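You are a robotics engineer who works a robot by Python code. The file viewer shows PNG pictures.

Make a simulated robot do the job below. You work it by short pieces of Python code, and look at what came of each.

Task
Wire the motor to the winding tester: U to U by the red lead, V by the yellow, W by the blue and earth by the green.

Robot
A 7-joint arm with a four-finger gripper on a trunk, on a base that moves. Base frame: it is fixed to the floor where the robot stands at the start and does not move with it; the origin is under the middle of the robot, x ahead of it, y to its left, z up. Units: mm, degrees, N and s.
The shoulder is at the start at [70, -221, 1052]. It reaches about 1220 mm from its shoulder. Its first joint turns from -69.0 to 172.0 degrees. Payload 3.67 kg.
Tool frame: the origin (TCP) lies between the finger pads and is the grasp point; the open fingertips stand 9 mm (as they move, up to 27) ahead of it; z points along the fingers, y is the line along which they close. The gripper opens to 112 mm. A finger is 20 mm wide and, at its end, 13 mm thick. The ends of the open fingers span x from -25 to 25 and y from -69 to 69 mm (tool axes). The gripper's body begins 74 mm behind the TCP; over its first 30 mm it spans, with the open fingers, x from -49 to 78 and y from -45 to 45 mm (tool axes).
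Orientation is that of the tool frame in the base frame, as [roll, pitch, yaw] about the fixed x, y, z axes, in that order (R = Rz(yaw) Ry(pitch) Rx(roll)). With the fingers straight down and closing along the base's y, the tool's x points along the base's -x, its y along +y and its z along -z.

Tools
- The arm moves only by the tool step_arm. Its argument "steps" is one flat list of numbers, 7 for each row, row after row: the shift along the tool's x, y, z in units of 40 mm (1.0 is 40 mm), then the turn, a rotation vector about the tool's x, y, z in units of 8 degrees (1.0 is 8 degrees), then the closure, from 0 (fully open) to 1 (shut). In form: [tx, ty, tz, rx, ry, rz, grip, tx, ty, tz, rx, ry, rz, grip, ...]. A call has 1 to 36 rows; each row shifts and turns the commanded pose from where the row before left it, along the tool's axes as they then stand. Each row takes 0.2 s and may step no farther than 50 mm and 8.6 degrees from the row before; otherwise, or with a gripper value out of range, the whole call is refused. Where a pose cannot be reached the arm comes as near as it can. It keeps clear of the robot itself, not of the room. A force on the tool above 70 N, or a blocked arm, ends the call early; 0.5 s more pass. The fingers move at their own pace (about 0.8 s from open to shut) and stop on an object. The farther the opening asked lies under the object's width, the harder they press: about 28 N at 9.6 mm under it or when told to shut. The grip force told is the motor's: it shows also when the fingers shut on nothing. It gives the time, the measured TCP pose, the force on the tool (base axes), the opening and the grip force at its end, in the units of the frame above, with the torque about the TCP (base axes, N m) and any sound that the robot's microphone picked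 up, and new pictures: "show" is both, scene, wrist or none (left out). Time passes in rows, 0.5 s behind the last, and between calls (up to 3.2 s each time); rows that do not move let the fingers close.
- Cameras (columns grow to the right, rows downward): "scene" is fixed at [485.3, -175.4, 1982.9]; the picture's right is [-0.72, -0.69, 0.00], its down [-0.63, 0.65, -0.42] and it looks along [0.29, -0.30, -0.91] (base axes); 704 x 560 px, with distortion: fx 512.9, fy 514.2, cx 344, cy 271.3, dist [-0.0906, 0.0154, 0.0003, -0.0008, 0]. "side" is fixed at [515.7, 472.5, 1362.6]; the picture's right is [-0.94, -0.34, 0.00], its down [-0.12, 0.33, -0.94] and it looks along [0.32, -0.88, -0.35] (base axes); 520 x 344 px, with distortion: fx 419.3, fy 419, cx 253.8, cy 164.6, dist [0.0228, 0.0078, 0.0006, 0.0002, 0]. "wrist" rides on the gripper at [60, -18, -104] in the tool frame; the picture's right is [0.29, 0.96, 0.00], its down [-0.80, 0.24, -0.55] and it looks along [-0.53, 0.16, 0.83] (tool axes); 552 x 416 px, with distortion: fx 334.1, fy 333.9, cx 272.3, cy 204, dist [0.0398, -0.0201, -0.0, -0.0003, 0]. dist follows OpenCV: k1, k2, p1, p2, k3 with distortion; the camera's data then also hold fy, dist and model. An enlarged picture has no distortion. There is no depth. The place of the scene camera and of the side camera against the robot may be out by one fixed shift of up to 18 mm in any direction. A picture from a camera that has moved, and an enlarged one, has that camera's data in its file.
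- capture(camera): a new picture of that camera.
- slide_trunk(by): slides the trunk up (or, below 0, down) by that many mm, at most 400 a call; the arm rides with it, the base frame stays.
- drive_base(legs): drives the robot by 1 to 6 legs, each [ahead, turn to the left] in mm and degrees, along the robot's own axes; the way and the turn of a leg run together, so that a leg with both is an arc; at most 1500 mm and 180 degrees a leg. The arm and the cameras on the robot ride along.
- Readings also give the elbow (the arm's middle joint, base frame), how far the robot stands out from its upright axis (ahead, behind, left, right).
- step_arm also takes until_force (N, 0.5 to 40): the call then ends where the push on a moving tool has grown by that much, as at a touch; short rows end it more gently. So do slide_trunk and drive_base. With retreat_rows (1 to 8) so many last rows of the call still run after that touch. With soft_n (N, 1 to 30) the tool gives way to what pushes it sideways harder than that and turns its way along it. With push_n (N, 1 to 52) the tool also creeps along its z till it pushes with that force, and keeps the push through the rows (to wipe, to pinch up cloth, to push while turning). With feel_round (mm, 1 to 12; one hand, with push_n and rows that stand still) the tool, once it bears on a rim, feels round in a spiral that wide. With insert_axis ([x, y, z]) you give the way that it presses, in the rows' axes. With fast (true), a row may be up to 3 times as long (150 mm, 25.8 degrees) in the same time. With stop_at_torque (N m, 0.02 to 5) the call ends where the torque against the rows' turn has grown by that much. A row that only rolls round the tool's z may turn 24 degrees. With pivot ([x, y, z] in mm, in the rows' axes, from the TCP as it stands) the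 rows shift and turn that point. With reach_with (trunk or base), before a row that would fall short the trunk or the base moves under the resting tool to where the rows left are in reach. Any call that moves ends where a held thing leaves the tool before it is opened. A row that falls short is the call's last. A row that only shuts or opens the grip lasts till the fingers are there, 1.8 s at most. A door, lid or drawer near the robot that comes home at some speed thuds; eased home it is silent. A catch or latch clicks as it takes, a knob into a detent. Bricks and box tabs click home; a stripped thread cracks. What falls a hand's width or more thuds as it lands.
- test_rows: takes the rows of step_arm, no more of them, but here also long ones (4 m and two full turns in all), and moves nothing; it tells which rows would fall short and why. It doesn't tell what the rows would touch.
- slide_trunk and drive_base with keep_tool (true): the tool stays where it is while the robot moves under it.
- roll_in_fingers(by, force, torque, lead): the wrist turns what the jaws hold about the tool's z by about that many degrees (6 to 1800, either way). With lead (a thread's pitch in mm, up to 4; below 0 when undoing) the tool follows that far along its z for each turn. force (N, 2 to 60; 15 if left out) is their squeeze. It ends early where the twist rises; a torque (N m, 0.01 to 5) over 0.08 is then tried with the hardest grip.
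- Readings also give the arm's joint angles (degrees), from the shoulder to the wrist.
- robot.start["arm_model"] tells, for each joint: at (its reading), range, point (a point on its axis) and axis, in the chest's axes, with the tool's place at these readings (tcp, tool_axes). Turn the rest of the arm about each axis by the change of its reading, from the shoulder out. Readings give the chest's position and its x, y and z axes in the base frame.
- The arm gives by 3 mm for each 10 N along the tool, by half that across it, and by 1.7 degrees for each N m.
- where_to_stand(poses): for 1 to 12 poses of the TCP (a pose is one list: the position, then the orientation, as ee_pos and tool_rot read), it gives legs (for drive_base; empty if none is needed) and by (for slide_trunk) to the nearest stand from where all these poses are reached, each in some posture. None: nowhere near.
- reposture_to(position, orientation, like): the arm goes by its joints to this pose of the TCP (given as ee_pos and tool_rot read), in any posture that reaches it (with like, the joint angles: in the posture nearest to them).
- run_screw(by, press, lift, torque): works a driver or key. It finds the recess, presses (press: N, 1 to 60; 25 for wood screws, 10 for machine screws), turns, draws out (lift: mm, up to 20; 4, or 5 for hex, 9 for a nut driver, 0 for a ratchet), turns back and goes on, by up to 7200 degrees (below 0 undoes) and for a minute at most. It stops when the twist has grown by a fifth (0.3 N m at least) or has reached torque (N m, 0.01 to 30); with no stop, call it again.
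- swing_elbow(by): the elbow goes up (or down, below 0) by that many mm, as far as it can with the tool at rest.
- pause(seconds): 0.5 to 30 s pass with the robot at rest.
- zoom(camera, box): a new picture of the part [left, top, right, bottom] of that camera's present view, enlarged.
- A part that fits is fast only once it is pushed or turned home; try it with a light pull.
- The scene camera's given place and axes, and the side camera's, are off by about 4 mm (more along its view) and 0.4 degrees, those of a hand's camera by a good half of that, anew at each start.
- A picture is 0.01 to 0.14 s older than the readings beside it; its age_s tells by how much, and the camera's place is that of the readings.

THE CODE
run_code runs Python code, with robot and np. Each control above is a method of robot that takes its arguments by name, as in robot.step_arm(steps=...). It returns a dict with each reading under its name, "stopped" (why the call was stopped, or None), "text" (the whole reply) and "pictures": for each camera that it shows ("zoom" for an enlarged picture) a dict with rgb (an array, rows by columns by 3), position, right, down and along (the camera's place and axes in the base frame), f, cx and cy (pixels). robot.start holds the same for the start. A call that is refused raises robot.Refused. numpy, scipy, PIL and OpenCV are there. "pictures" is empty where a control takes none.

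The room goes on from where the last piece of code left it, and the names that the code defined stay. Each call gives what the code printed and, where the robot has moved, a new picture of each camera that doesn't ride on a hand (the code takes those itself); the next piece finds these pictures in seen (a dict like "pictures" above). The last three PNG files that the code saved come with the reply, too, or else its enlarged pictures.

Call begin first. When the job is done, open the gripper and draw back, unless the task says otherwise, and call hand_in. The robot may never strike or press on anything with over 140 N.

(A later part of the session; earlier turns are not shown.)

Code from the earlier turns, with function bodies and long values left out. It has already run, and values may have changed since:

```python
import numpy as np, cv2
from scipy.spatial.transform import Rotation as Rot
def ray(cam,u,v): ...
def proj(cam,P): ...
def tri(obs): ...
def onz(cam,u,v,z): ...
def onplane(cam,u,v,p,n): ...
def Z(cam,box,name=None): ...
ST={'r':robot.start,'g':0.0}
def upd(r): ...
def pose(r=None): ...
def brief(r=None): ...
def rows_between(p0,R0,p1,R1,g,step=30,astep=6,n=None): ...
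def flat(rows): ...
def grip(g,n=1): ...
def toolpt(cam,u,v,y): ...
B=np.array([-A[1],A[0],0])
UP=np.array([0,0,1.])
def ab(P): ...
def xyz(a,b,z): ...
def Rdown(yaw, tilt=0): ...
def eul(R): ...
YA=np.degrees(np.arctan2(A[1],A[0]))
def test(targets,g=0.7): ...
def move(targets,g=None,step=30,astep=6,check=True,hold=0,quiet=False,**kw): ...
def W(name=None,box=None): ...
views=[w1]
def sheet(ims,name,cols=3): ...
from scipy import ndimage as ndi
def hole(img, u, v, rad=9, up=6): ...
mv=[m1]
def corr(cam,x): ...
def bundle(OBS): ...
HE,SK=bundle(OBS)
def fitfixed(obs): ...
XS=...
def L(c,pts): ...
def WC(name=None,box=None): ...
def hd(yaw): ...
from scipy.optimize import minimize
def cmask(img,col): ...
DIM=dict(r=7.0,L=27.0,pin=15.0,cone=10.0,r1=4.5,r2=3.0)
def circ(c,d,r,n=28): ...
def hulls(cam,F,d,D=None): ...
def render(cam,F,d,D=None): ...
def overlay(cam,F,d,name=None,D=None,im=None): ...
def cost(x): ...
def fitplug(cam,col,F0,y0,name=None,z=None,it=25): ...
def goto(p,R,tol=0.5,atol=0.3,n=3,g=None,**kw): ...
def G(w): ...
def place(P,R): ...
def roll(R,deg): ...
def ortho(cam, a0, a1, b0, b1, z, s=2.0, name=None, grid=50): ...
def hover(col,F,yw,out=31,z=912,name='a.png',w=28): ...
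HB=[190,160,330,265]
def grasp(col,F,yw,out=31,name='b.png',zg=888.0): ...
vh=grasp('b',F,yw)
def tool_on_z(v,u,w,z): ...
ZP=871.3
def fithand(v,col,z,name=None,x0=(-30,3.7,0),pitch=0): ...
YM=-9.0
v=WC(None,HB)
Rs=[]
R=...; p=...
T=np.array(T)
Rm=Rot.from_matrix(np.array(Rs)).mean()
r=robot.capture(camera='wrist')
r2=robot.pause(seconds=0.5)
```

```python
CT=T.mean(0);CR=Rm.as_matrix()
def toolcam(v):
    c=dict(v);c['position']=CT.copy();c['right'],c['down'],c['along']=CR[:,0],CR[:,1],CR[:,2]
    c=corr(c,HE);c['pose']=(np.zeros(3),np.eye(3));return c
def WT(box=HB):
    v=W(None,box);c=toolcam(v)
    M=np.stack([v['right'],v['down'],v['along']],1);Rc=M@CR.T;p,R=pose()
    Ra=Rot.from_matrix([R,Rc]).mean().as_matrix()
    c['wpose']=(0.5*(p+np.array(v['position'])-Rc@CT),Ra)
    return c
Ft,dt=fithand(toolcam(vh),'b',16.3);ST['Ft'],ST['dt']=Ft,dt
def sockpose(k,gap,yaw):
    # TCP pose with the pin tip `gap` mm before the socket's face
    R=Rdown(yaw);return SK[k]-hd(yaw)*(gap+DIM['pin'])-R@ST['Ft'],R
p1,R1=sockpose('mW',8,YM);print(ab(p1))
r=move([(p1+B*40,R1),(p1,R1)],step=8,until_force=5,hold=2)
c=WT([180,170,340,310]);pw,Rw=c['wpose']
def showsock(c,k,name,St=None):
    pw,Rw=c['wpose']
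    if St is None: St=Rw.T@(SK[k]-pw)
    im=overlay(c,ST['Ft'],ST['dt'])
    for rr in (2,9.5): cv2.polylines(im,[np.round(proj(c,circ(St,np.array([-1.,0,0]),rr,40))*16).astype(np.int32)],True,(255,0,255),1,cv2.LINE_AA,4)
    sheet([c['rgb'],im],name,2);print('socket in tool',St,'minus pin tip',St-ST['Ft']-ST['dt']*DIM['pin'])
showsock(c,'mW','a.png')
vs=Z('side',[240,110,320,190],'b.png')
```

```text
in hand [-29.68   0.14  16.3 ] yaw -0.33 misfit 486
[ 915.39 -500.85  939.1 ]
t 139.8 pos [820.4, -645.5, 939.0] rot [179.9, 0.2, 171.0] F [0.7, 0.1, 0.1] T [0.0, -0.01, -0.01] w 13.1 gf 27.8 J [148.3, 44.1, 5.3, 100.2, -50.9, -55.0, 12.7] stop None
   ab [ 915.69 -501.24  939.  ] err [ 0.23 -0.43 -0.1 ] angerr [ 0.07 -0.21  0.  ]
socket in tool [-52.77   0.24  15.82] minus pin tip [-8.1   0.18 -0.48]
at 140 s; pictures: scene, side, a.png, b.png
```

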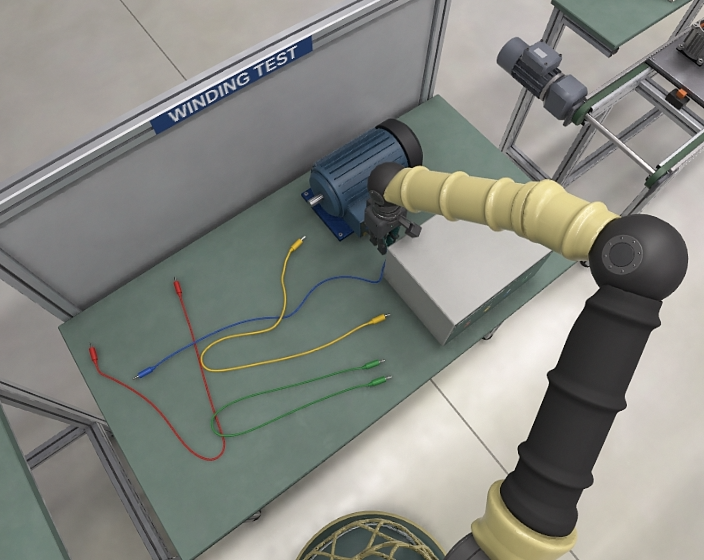

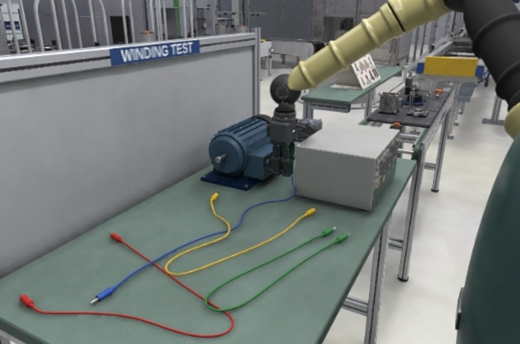

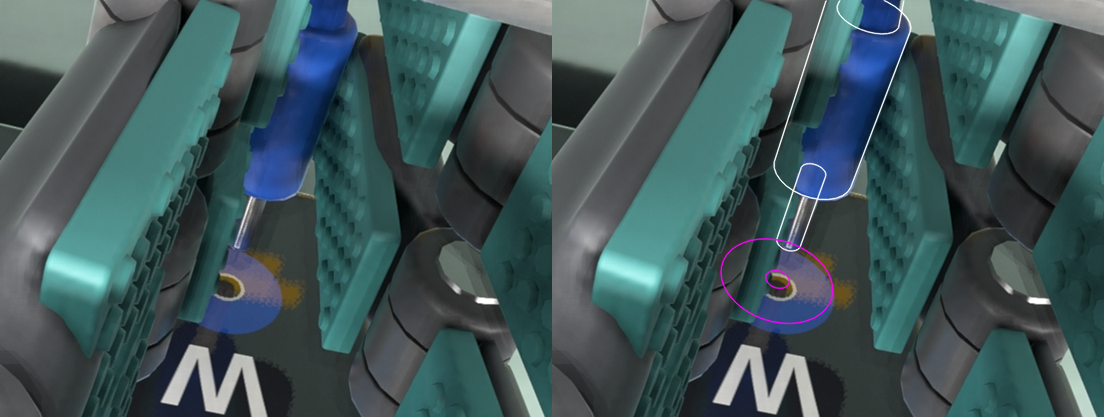

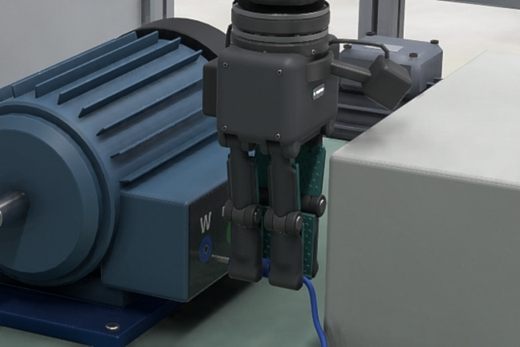

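```python
def rel(d,step=2.0,hold=0,rv=(0,0,0),**kw):
    d=np.array(d,float);n=max(1,int(np.ceil(np.linalg.norm(d)/step)))
    rows=[list(d/n/40)+[x/n/8 for x in rv]+[ST['g']]]*n+[[0,0,0,0,0,0,ST['g']]]*hold
    r=upd(robot.step_arm(steps=flat(rows),**kw));p,R=pose()
    f=r.get('mean force',r['wrist_force'])
    print('ab',ab(p),'F(a,b,z)',ab(np.array(f)),'T',r['ft_torque'],'w',r['grip_width'],'stop',r['stopped'],{k:r[k] for k in r if 'sound' in k or 'heard' in k})
    return r
def sock_on_x(c,u,v,x): return onplane(c,u,v,np.array([x,0,0]),np.array([1.,0,0]))
for x in (-52,-53,-54): print(sock_on_x(c,227,287,x))
rel([0,0.4,-1.4],hold=1)
r=rel([-12,0,0],step=1,until_force=2.5);print(r['text'])
c=WT([180,170,340,310]);showsock(c,'mW','a.png')
```

```text
[-52.     0.56  13.27]
[-53.     0.73  14.3 ]
[-54.     0.9   15.32]
ab [ 916.03 -499.66  939.3 ] F(a,b,z) [ 0.92 -0.05  1.  ] T [0.0, 0.0, 0.0] w 13.1 stop None {}
ab [ 919.61 -499.27  939.1 ] F(a,b,z) [-0.15 -0.94  0.1 ] T [-0.04, -0.01, -0.01] w 13.1 stop stopped in row 8: the force on the tool changed by as much as was asked; the commanded pose now lies on the row's line, as far along as the tool got {}
t: 142.4
ee_pos: [824.6, -644.2, 939.1]
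tool_rot: [179.9, 0.2, 171.0]
wrist_force: [-0.3, -0.9, 0.1]
ft_torque: [-0.04, -0.01, -0.01]
grip_width: 13.1
grasp_force: 27.7
joint angles: [147.9, 44.1, 5.9, 99.5, -50.9, -55.6, 12.6]
elbow: [413.0, -643.2, 1411.4]
joints allow a turn about the tool's z of: [240.0, -190.0]
trunk travel left (down, up): [-561.0, 279.0]
robot x, y, heading: [212.0, -19.5, -9.7]
stands out: [768.0, 280.0, 300.0, 671.0]
chest position: [213.8, -17.8, 1113.6]
chest axes: [[0.9858, -0.1677, -0.0003], [0.1677, 0.9858, 0.0007], [0.0002, -0.0007, 1.0]]
stopped in row 8: the force on the tool changed by as much as was asked; the commanded pose now lies on the row's line, as far along as the tool got
socket in tool [-48.22  -0.68  15.99] minus pin tip [-3.55 -0.73 -0.31]
at 142 s; pictures: scene, side, a.png
```

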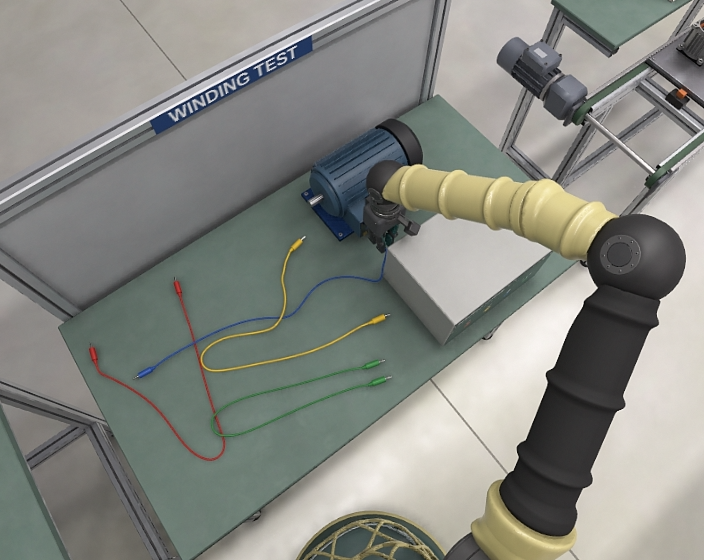

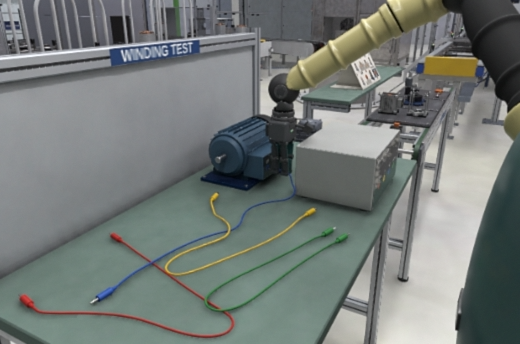

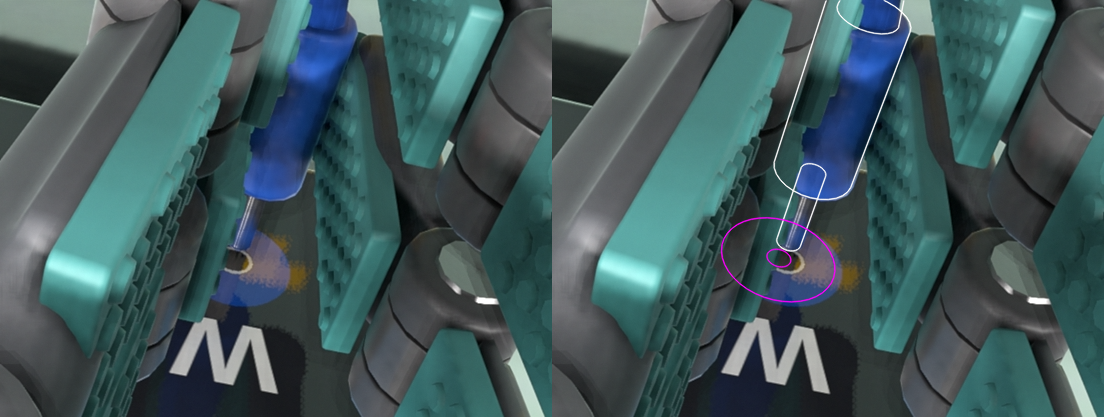

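```python
ims=[]
for i in range(3):
    r=rel([-1.5,0,0],step=1.5,hold=3)
    c=WT([215,215,295,275]);ims.append(c['rgb'])
    if abs(ab(np.array(r['mean force']))[0])>2: break
sheet(ims,'a.png',3)
```

```text
ab [ 920.06 -499.5   939.1 ] F(a,b,z) [-2.61  0.14  0.09] T [0.0, 0.02, 0.01] w 13.1 stop None {}
at 143 s; pictures: scene, side, a.png
```

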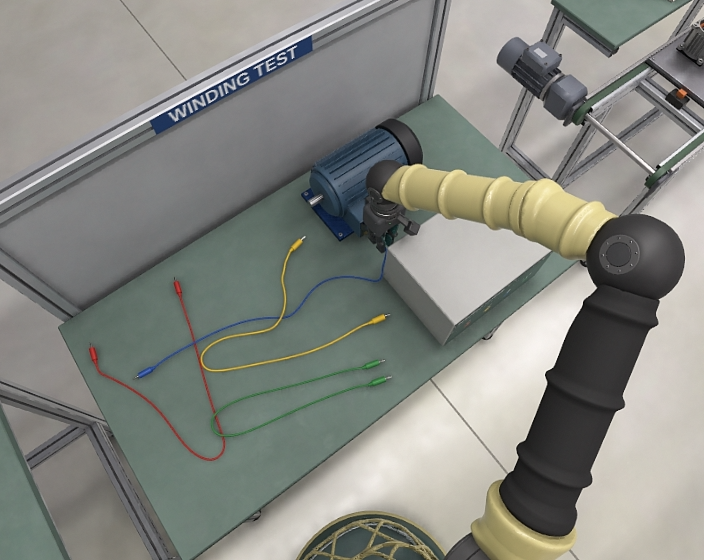

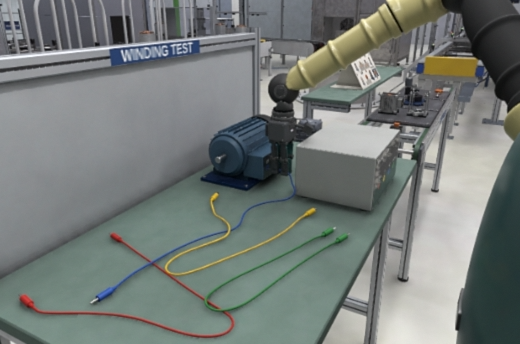

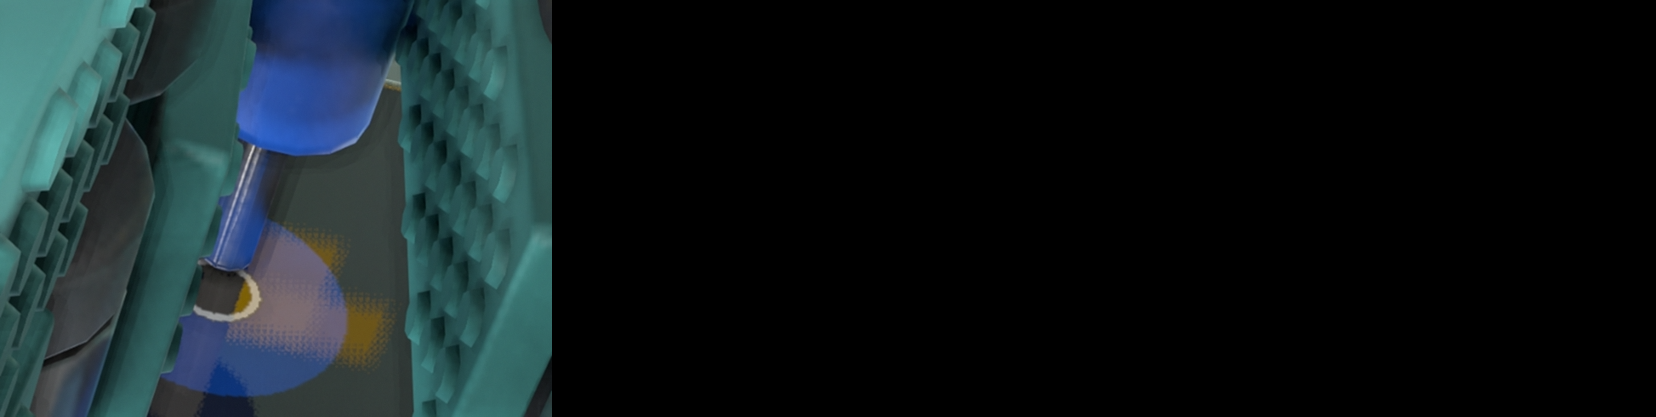

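```python
for z in (16.3,19.5):
    tip=onplane(c,234,256,np.array([0,0,z]),np.array([0,0,1.]));h=sock_on_x(c,222,291,tip[0]);print(tip,h,h-tip)
off=h-tip
rel([3,0,0],hold=1)
rel([0,off[1],off[2]],hold=2)
c0=WT([215,215,295,275])
ims=[c0['rgb']]
for i in range(2):
    r=rel([-2.5,0,0],step=1.25,hold=3)
    c=WT([215,215,295,275]);ims.append(c['rgb'])
    if abs(ab(np.array(r['mean force']))[0])>3: break
sheet(ims,'a.png',3)
```

```text
[-44.95   1.18  16.3 ] [-44.95   0.56  12.55] [ 0.   -0.61 -3.75]
[-47.82   1.71  19.5 ] [-47.82   1.08  15.65] [-0.   -0.63 -3.85]
ab [ 919.35 -499.51  940.1 ] F(a,b,z) [-0.82  0.07 -0.8 ] T [-0.01, 0.01, -0.01] w 13.1 stop None {}
ab [ 918.17 -500.32  942.9 ] F(a,b,z) [ 0.39  0.14 -0.18] T [-0.01, 0.01, 0.01] w 13.1 stop None {}
ab [ 920.39 -499.64  942.  ] F(a,b,z) [-0.25  0.14 -0.2 ] T [-0.02, 0.01, 0.02] w 13.1 stop None {}
ab [ 923.12 -500.81  943.9 ] F(a,b,z) [-0.28 -0.28  0.06] T [-0.01, 0.04, -0.05] w 13.1 stop None {}
at 147 s; pictures: scene, side, a.png
```

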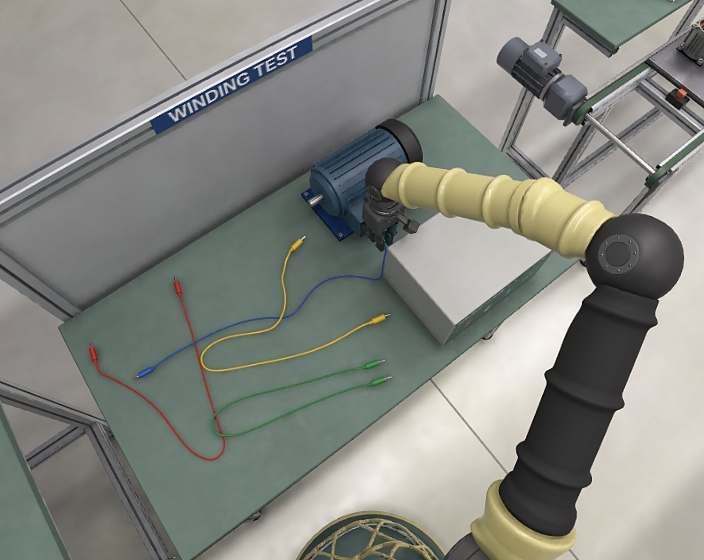

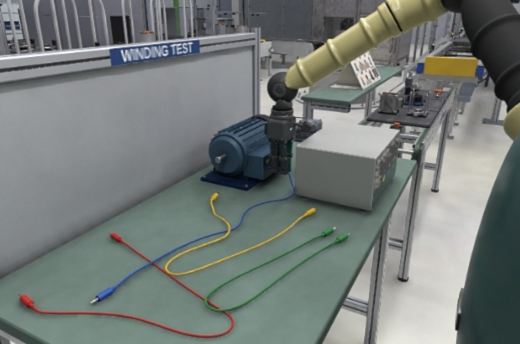

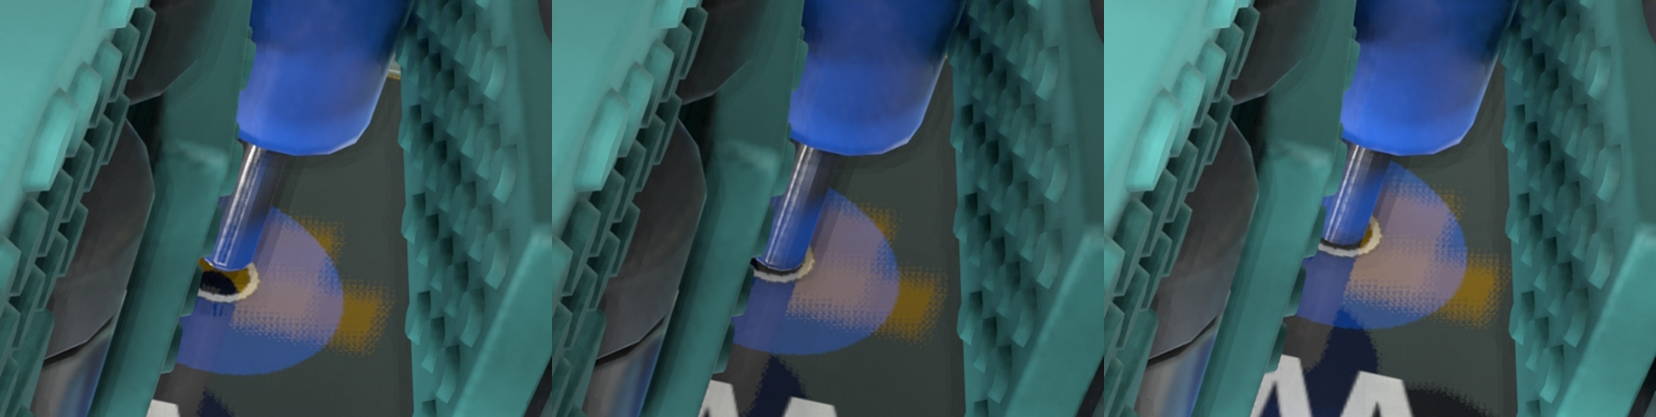

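```python
ims=[]
for i in range(7):
    r=rel([-2.5,0,0],step=1.25,hold=3)
    c=WT([205,185,315,267]);ims.append(c['rgb'])
    extra=[l for l in r['text'].split('\n') if not any(l.startswith(k) for k in ['t:','ee_pos','tool_rot','wrist_force','mean force','ft_torque','grip_width','grasp_force','joint','elbow','trunk','robot x','stands','chest'])]
    if extra: print(extra)
    if abs(ab(np.array(r['mean force']))[0])>16: break
sheet(ims[-6:],'a.png',3)
```

```text
ab [ 925.14 -500.78  941.1 ] F(a,b,z) [-2.62 -1.41 -0.24] T [-0.02, 0.03, -0.04] w 13.1 stop None {}
ab [ 926.85 -501.3   941.2 ] F(a,b,z) [-3.14 -0.51 -0.68] T [0.02, 0.06, 0.01] w 13.1 stop None {}
ab [ 929.23 -500.39  943.2 ] F(a,b,z) [-4.13 -1.05 -0.42] T [-0.03, 0.12, -0.05] w 13.1 stop None {}
ab [ 930.91 -500.11  943.4 ] F(a,b,z) [-7.47 -0.08 -0.59] T [0.04, 0.18, 0.01] w 13.1 stop None {}
ab [ 931.9  -501.17  943.1 ] F(a,b,z) [-11.29  -0.4   -0.08] T [0.01, 0.27, -0.03] w 13.1 stop None {}
ab [ 935.84 -499.9   943.3 ] F(a,b,z) [-8.77 -1.48  1.31] T [0.02, 0.12, -0.07] w 13.1 stop None {'heard': 'snap'}
['heard: snap']
ab [ 936.06 -499.96  943.5 ] F(a,b,z) [-13.67  -0.43   1.89] T [0.04, 0.23, -0.01] w 13.1 stop None {}
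at 155 s; pictures: scene, side, a.png
```

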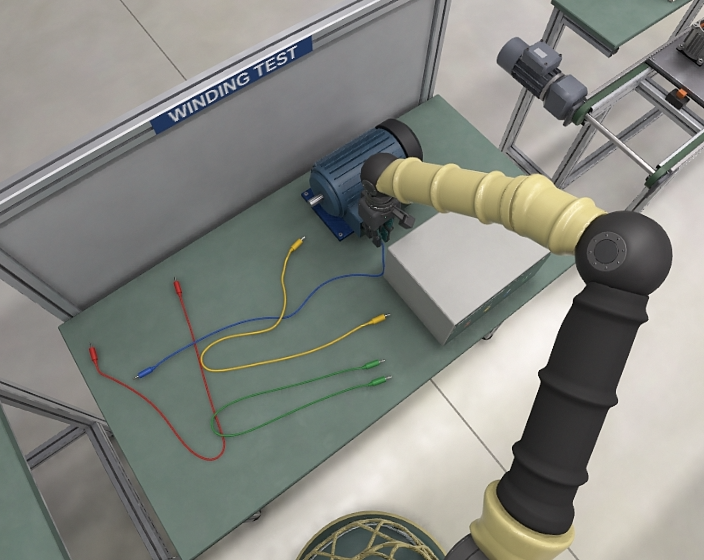

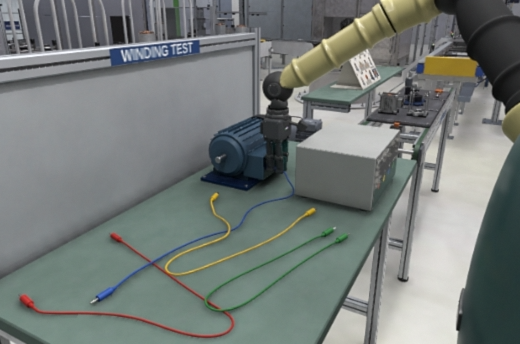

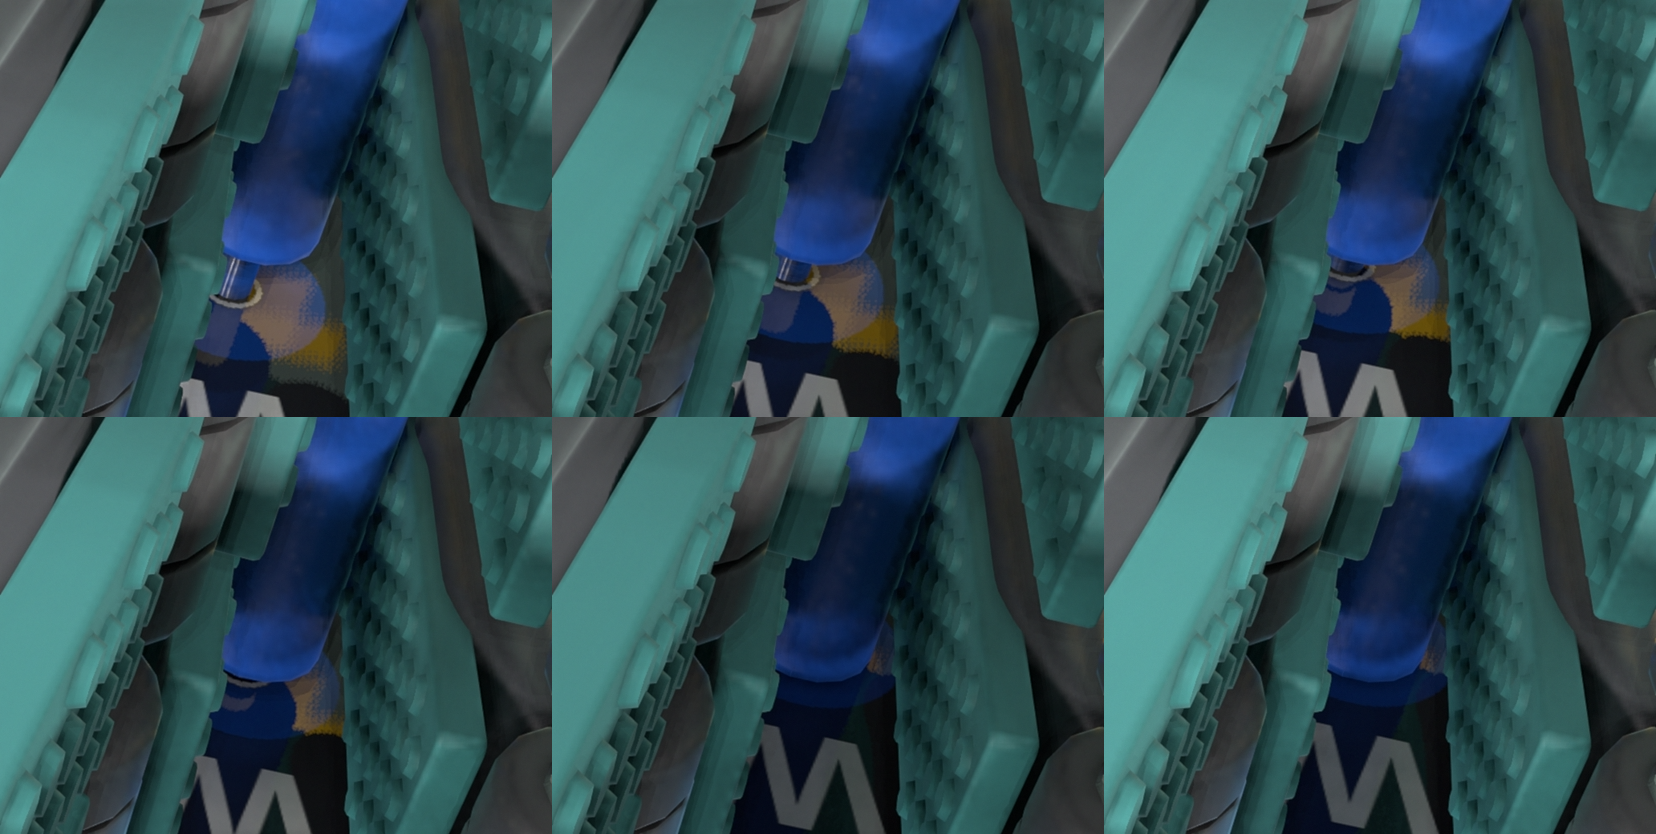

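```python
def fa(r,yaw=YM): return float(np.array(r['mean force'])@hd(yaw))
def ease_and_release(yaw,pull=2.5):
    r=ST['r'];f=fa(r,yaw)
    for i in range(8):
        d=np.clip((pull-f)/3.0,0.6,3)
        r=rel([d,0,0],hold=3);f=fa(r,yaw)
        if f>pull-0.8: break
    c1=WT([205,185,315,267])
    r=rel([-f/2.5-0.3,0,0],hold=3)
    grip(G(22),3);brief()
    c2=WT([205,185,315,267])
    r=rel([0,0,-40],step=8,until_force=5)
    c3=WT([190,110,350,230])
    sheet([c1,c2,c3],'a.png',3)
ease_and_release(YM)
rel([0,0,-70],step=20,hold=1)
vs=Z('side',[240,130,320,210],'b.png')
```

```text
ab [ 935.94 -499.88  943.3 ] F(a,b,z) [-4.28 -2.2   0.75] T [-0.03, 0.12, -0.07] w 13.1 stop None {}
ab [ 935.86 -500.    943.2 ] F(a,b,z) [ 1.26 -0.5  -1.08] T [0.01, 0.06, -0.07] w 13.1 stop None {}
ab [ 935.86 -500.    943.1 ] F(a,b,z) [ 4.54 -1.36 -1.16] T [-0.04, 0.0, -0.07] w 13.1 stop None {}
ab [ 935.86 -500.    943.3 ] F(a,b,z) [-1.8   0.06 -0.42] T [-0.02, 0.08, -0.02] w 13.1 stop None {}
t 159.9 pos [841.7, -646.5, 942.8] rot [179.9, 0.1, 170.9] F [-0.2, -0.4, 0.0] T [0.0, -0.02, 0.01] w 21.5 gf 0.2 J [146.0, 43.0, 7.1, 96.8, -49.1, -56.4, 11.2] stop None
ab [ 936.94 -499.81  983.7 ] F(a,b,z) [-0.53 -0.49 -0.2 ] T [-0.02, 0.0, 0.0] w 21.5 stop None {}
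ab [ 936.71 -499.65 1052.8 ] F(a,b,z) [-0.02  0.1  -0.4 ] T [0.01, -0.02, 0.01] w 21.5 stop None {}
at 164 s; pictures: scene, side, a.png, b.png
```

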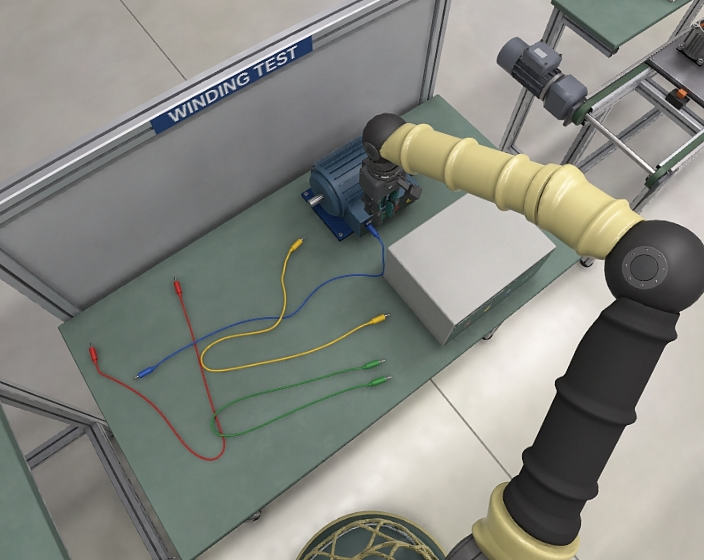

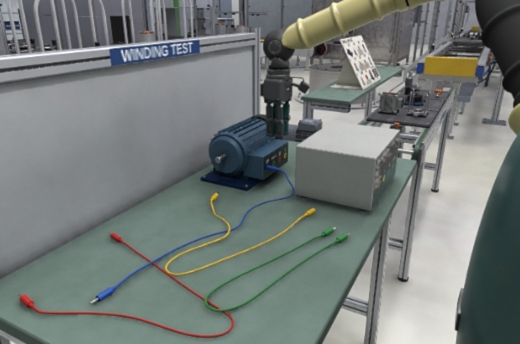

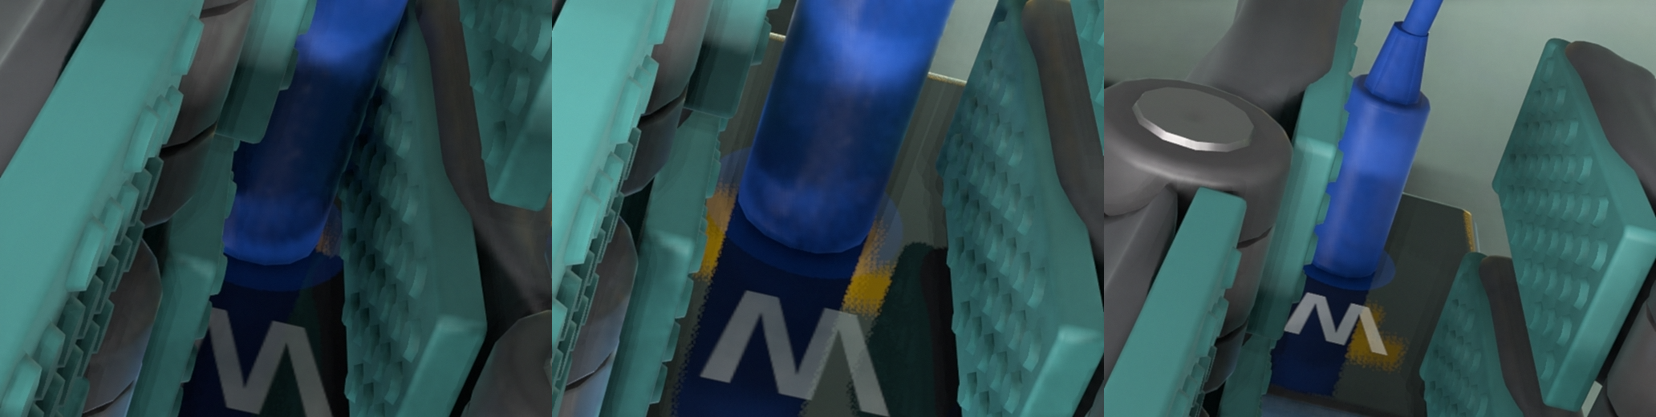

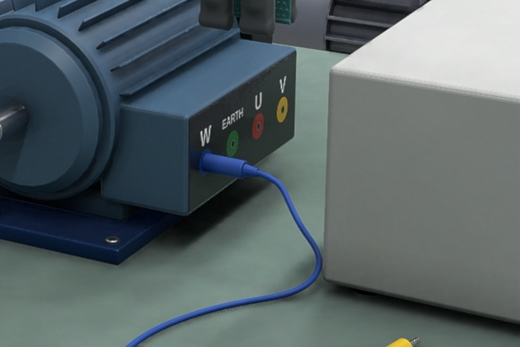

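```python
def fromscene(tip,rear,cam=None):
    c=corr(cam or seen['scene'],XS);t=onz(c,*tip,869);q=onz(c,*rear,869);d=t-q
    yw=np.degrees(np.arctan2(d[1],d[0]));F=t-hd(yw)*15;F[2]=ZP;print('scene guess',ab(F),yw,np.linalg.norm(d));return F,yw
ZP=869.5
def look(col,F,yw,name='a.png',z=950):
    pg=F-hd(yw)*45
    move([(np.array([pg[0],pg[1],z]),Rdown(yw))],g=G(40),hold=2,step=25,quiet=True)
    v=WC(None,[180,90,380,240]);F,yw=fitplug(v,col,F,yw,name,it=35)
    return F,yw
def grasp(col,F,yw,out=31,name='b.png',zg=888.2):
    pg=F-hd(yw)*out;R=Rdown(yw)
    move([(np.array([pg[0],pg[1],898]),R)],step=8,hold=2,quiet=True)
    # align in the hand's own frame
    c=WT([180,140,360,276]);zt=c['wpose'][0][2]-ZP
    m=cmask(c['rgb'],col).astype(float)
    def f(x,roi): return (((render(c,np.array([x[0],x[1],zt]),hd(180-x[2]))-m)**2)*roi).sum()
    x0=np.array([-out,0,0.])
    for k in range(2):
        roi=ndi.binary_dilation(render(c,np.array([x0[0],x0[1],zt]),hd(180-x0[2]))>0.5,iterations=25 if k==0 else 10)
        x0=minimize(f,x0,args=(roi,),method='Nelder-Mead',options=dict(initial_simplex=np.vstack([x0,x0+np.diag([2,2,3.])]),xatol=0.03,fatol=0.5)).x
    print('before closing: plug in tool',x0,zt)
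    im0=overlay(c,np.array([x0[0],x0[1],zt]),hd(180-x0[2]))
    assert abs(x0[0]+out)<6 and abs(x0[1])<5
    rel([x0[0]+out,x0[1],0],hold=1)
    r=rel([0,0,c['wpose'][0][2]-zg+1.5],step=1.5,until_force=4)
    if r['stopped']: rel([0,0,-0.4],hold=1)
    r=grip(1.0,3);brief()
    c=WT();ST['vh']=c
    ST['Ft'],ST['dt']=fithand(c,col,18.5,x0=(-out,0.5,0))
    sheet([im0,overlay(c,ST['Ft'],ST['dt'])],name,2)
print('blue for comparison');fithand(toolcam(vh),'b',18.5)
F,yw=fromscene((304,236),(290,251))
p,R=pose()
move([(xyz(960,-400,1080),Rdown(YA-30)),(xyz(1010,-300,1060),Rdown(yw))],g=G(40),quiet=True)
F,yw=look('y',F,yw)
F,yw=hover('y',F,yw,name='b.png')
```

```text
blue for comparison
in hand [-31.4    0.59  18.5 ] yaw -0.52 misfit 526
scene guess [1060.66 -358.5   869.5 ] -83.73667207255626 53.31398403284705
plug y F ab [1060.14 -361.88  869.5 ] yaw -86.3 misfit 0.045
plug y F ab [1060.4  -361.28  869.5 ] yaw -86.2 misfit 0.033
at 170 s; pictures: scene, side, a.png, b.png
```

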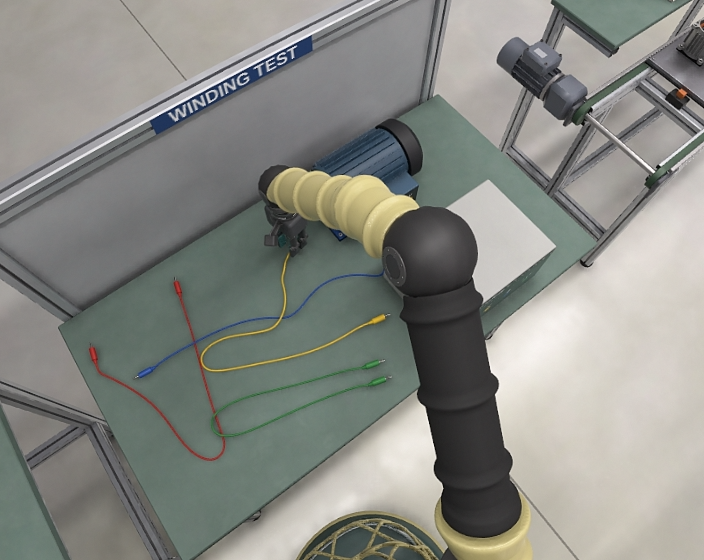

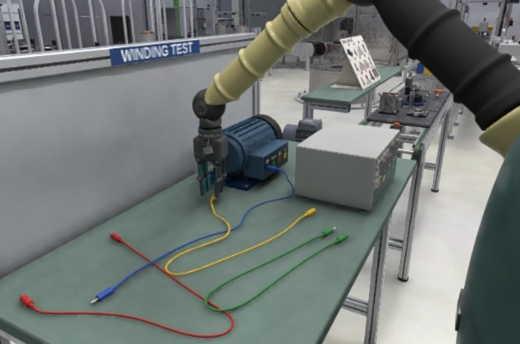

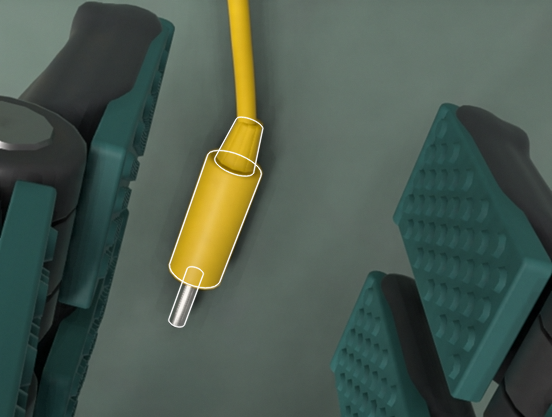

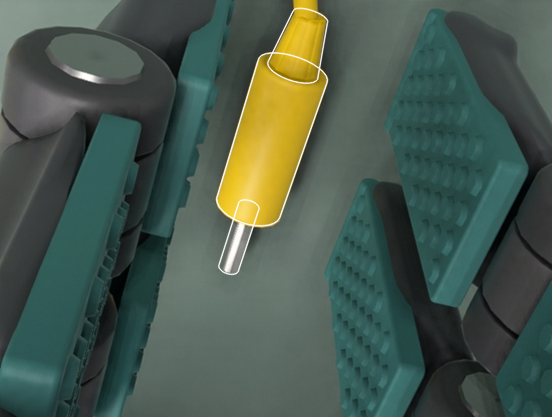

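```python
grasp('y',F,yw,out=31.5,name='a.png')
```

```text
before closing: plug in tool [-29.5   -0.26   0.3 ] 29.340853721671806
ab [1054.41 -328.68  900.5 ] F(a,b,z) [-0.89  0.46  0.1 ] T [-0.01, -0.01, 0.04] w 27.3 stop None {}
ab [1053.63 -327.09  887.3 ] F(a,b,z) [-0.51  0.02 -0.1 ] T [0.0, 0.0, 0.01] w 27.3 stop None {}
t 175.0 pos [985.4, -497.0, 887.3] rot [-180.0, 0.1, 93.7] F [0.1, 0.5, 1.6] T [-0.02, 0.05, 0.0] w 12.9 gf 27.9 J [131.4, 16.0, 4.6, 86.3, -19.6, -46.4, 81.5] stop None
in hand [-33.2    0.71  18.5 ] yaw 0.38 misfit 829
at 175 s; pictures: scene, side, a.png
```

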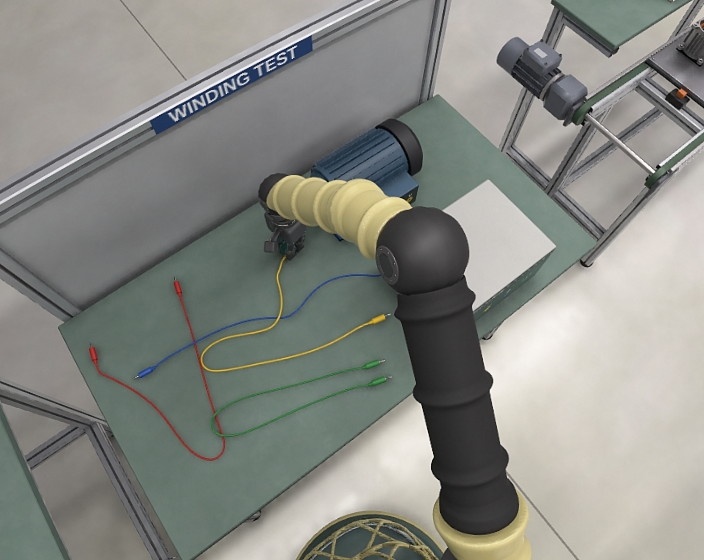

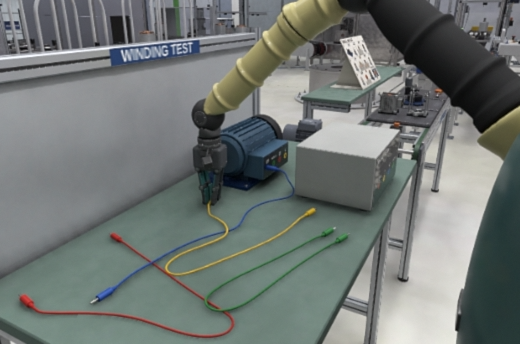

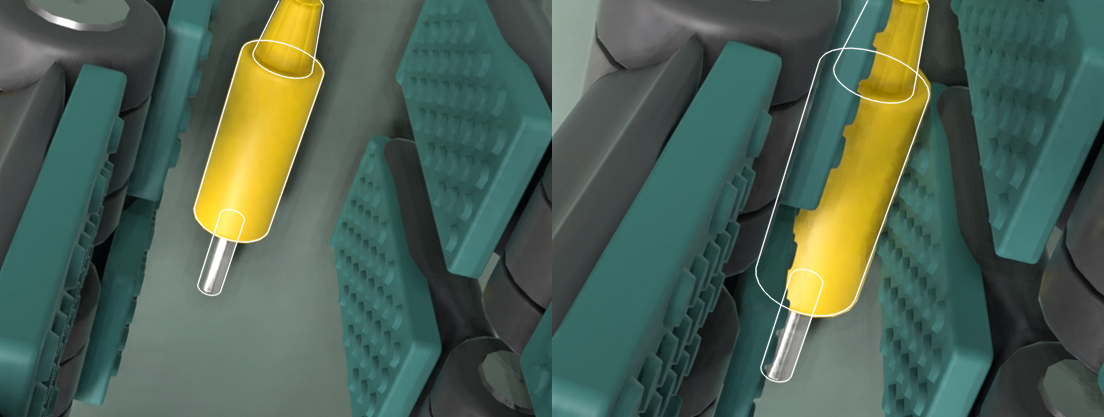

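```python
SOFF=xyz(-0.6,0,1.7)
def sockpose(k,gap,yaw):
    R=Rdown(yaw);return SK[k]+SOFF-hd(yaw)*(gap+DIM['pin'])-R@ST['Ft'],R
def showsock(c,k,name):
    pw,Rw=c['wpose'];St=Rw.T@(SK[k]+SOFF-pw)
    im=overlay(c,ST['Ft'],ST['dt'])
    for rr in (3,9.5): cv2.polylines(im,[np.round(proj(c,circ(St,np.array([-1.,0,0]),rr,40))*16).astype(np.int32)],True,(255,0,255),1,cv2.LINE_AA,4)
    sheet([c['rgb'],im],name,2);print('socket in tool',St,'px',proj(c,St)[0],'minus pin tip',St-ST['Ft']-ST['dt']*DIM['pin'],'pin px',proj(c,ST['Ft']+ST['dt']*DIM['pin'])[0])
    return St
p,R=pose();p1,R1=sockpose('mV',6,YM);a1=ab(p1)
move([(p+UP*50,R),(xyz(990,-330,1020),Rdown(-60)),(xyz(915,-400,1030),R1)],step=20,quiet=True)
r=move([(xyz(a1[0]-3,-500,1010),R1),(xyz(a1[0]-3,a1[1],1000),R1)],step=15,hold=1)
vs=Z('side',[170,110,370,290],'b.png')
r=move([(p1,R1)],step=5,until_force=5,hold=2)
SB=[205,200,315,283]
c=WT(SB);St=showsock(c,'mV','a.png')
```

```text
t 183.0 pos [796.4, -769.1, 1000.9] rot [-179.8, -0.2, 171.1] F [0.9, 0.3, 0.4] T [-0.01, -0.02, -0.02] w 12.9 gf 27.8 J [153.5, 49.7, 2.0, 89.0, -50.3, -65.8, -0.1] stop None
   ab [ 912.42 -627.11 1000.9 ] err [1.11 0.05 0.9 ] angerr [-0.17  0.23  0.1 ]
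t 186.5 pos [797.5, -768.2, 943.1] rot [179.8, 0.2, 171.1] F [-0.2, 0.2, 0.3] T [0.0, -0.01, 0.01] w 12.9 gf 28.2 J [149.1, 51.1, 2.5, 89.7, -51.7, -61.1, 0.6] stop None
   ab [ 913.35 -626.04  943.1 ] err [-0.75  1.45 -0.38] angerr [ 0.17 -0.23  0.1 ]
socket in tool [-54.73  -0.14  18.78] px [184.84 310.69] minus pin tip [-6.53 -0.95  0.28] pin px [209.84 268.27]
at 186 s; pictures: scene, side, b.png, a.png
```

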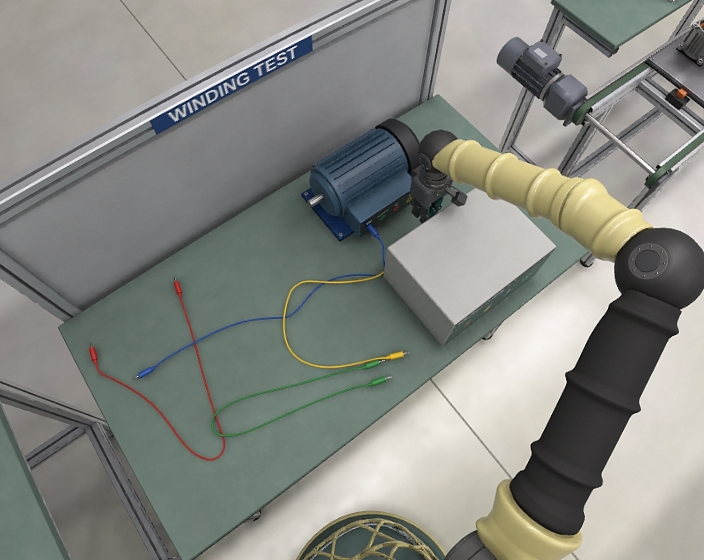

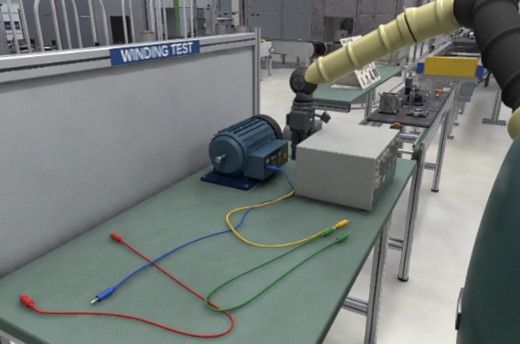

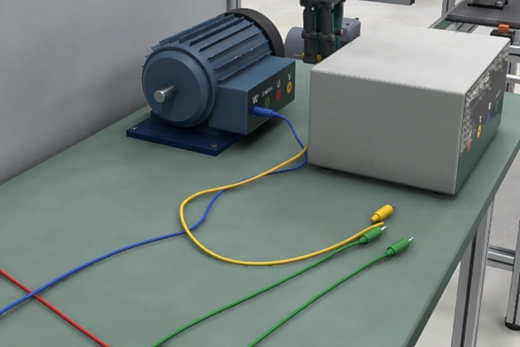

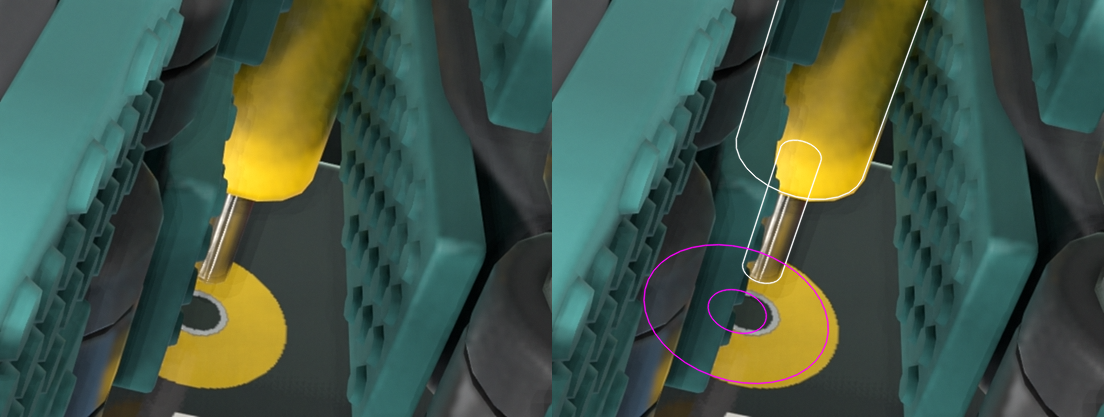

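```python
def align(c,u,v,St):
    h=sock_on_x(c,u,v,St[0]);tip=ST['Ft']+ST['dt']*DIM['pin'];off=h-tip;print('offset',off);return off
def enter(yaw,gap,name='a.png'):
    # creep till the pin should be 3 mm in; True if it met no wall
    ims=[];d=0;ok=True
    first=max(gap-2.5,0)
    if first>0: r=rel([-first,0,0],step=1.5,hold=3);d=first
    while d<gap+2.4:
        r=rel([-1.7,0,0],step=1.7,hold=3);d+=1.7
        c=WT(SB);ims.append(c['rgb']);ST['c']=c
        if fa(r,yaw)<-2.0: ok=False;break
    sheet(ims[-3:],name,3);return ok
off=align(c,197,314,St)
rel([0,off[1],off[2]],hold=1)
print(enter(YM,6.5))
```

```text
offset [-6.53  0.31  0.19]
ab [ 913.45 -626.02  943.1 ] F(a,b,z) [-0.25  0.87  1.2 ] T [0.02, 0.0, 0.02] w 12.9 stop None {}
ab [ 917.79 -625.9   943.9 ] F(a,b,z) [ 0.16  0.07 -0.35] T [0.01, 0.04, -0.01] w 12.9 stop None {}
ab [ 921.11 -625.75  942.6 ] F(a,b,z) [ 0.23  0.21 -0.06] T [-0.01, -0.01, -0.01] w 12.9 stop None {}
ab [ 922.   -626.82  942.4 ] F(a,b,z) [-0.46  0.21  1.25] T [-0.01, -0.08, 0.03] w 12.9 stop None {}
ab [ 923.46 -626.48  942.  ] F(a,b,z) [-1.22 -0.07  0.94] T [-0.02, -0.09, 0.04] w 12.9 stop None {}
True
at 191 s; pictures: scene, side, a.png
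```

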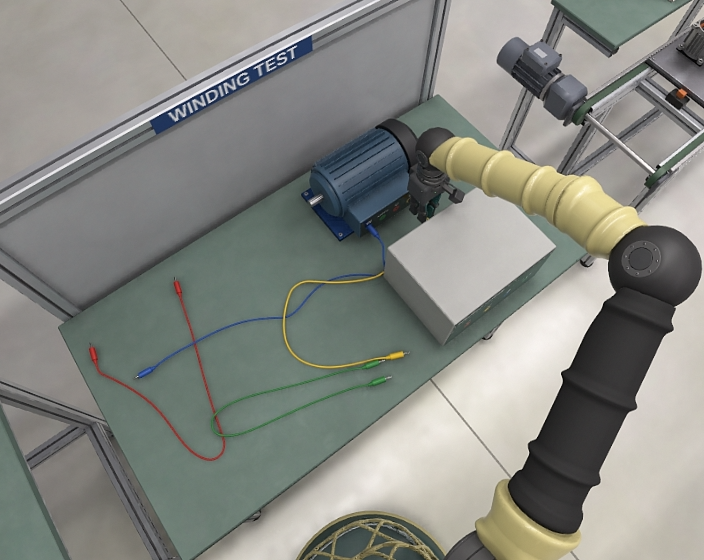

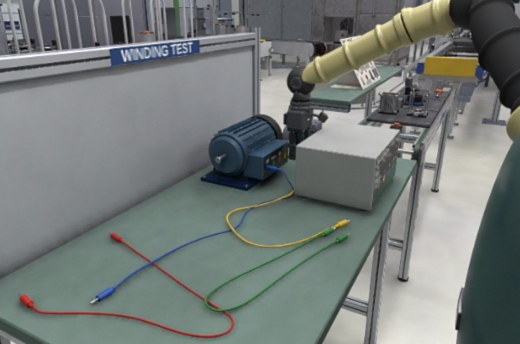

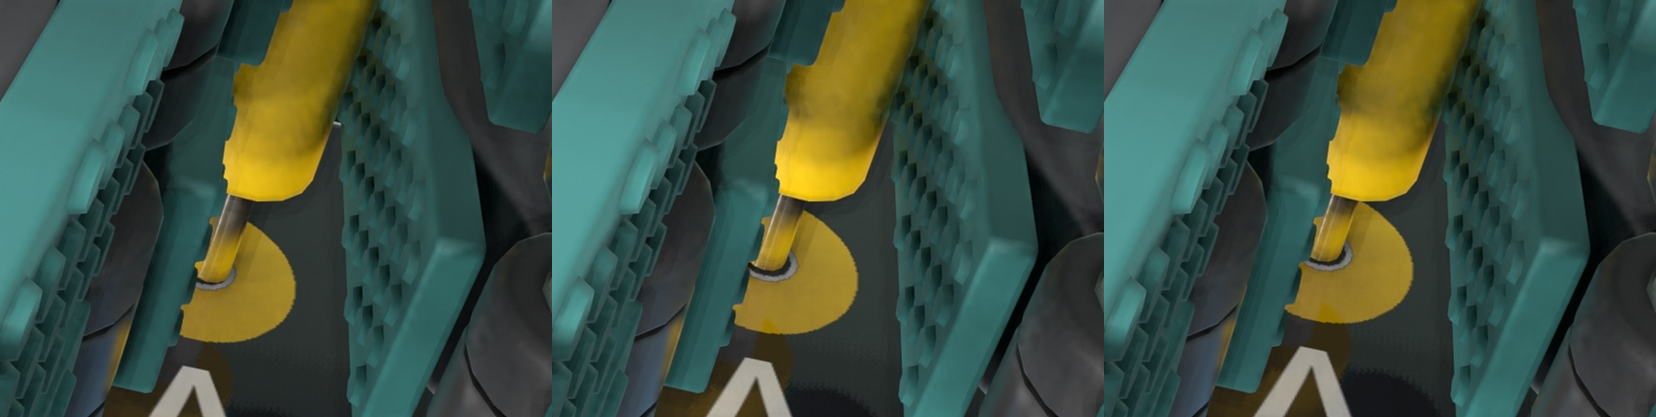

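```python
def pushhome(yaw,name='b.png',fmax=20):
    ims=[];snap=False;p0=pose()[0]
    for i in range(11):
        r=rel([-2.5,0,0],step=1.25,hold=3)
        ims.append(WT([205,185,315,267])['rgb'])
        if snap and fa(r,yaw)<-9: break
        if 'snap' in str(r.get('heard','')): snap=True
        if fa(r,yaw)<-fmax: break
    print('snap',snap,'travel',(pose()[0]-p0)@hd(yaw))
    sheet(ims[-3:],name,3);return snap
if pushhome(YM):
    ease_and_release(YM)
    rel([0,0,-80],step=20,hold=1)
```

```text
ab [ 923.59 -626.05  942.3 ] F(a,b,z) [-3.32 -1.04  2.68] T [-0.02, -0.06, 0.0] w 12.9 stop None {}
ab [ 926.26 -626.82  942.7 ] F(a,b,z) [-2.69 -0.24  3.27] T [-0.07, -0.1, -0.03] w 12.9 stop None {}
ab [ 928.72 -627.02  942.5 ] F(a,b,z) [-3.78  0.29  3.43] T [0.03, -0.08, 0.03] w 12.9 stop None {}
ab [ 930.66 -627.1   943.4 ] F(a,b,z) [-7.82  1.38  2.92] T [0.04, 0.02, 0.07] w 12.9 stop None {}
ab [ 931.52 -627.36  943.6 ] F(a,b,z) [-11.7    1.23   2.84] T [0.04, 0.1, 0.07] w 12.9 stop None {}
ab [ 934.41 -627.69  942.8 ] F(a,b,z) [-8.8  -0.43  2.44] T [0.0, 0.04, -0.06] w 12.9 stop None {'heard': 'snap'}
ab [ 936.04 -628.33  942.8 ] F(a,b,z) [-13.45  -0.29   3.23] T [0.02, 0.13, -0.02] w 12.9 stop None {}
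snap True travel 12.561123334858104
ab [ 936.02 -628.23  942.7 ] F(a,b,z) [-6.87 -0.76  2.47] T [0.0, 0.12, -0.06] w 12.9 stop None {}
ab [ 935.83 -628.26  942.4 ] F(a,b,z) [ 1.23 -0.28  1.16] T [-0.02, -0.02, -0.01] w 12.9 stop None {}
ab [ 935.71 -628.18  942.3 ] F(a,b,z) [ 4.36 -1.12  1.65] T [-0.03, -0.08, -0.04] w 12.9 stop None {}
ab [ 935.83 -628.26  942.4 ] F(a,b,z) [-1.71  0.12  2.24] T [0.0, 0.0, 0.02] w 12.9 stop None {}
t 203.8 pos [820.1, -773.1, 942.4] rot [179.7, 0.1, 171.2] F [0.1, -0.2, 0.4] T [0.0, -0.01, 0.01] w 21.7 gf 0.1 J [145.9, 50.2, 5.0, 86.6, -50.5, -61.7, -0.3] stop None
ab [ 935.2  -626.34  982.8 ] F(a,b,z) [-0.43  0.13 -0.6 ] T [-0.03, 0.01, -0.02] w 21.7 stop None {}
ab [ 935.46 -624.87 1063.  ] F(a,b,z) [-0.56  0.92  0.4 ] T [-0.01, 0.01, -0.02] w 21.7 stop None {}
at 207 s; pictures: scene, side, b.png, a.png
```

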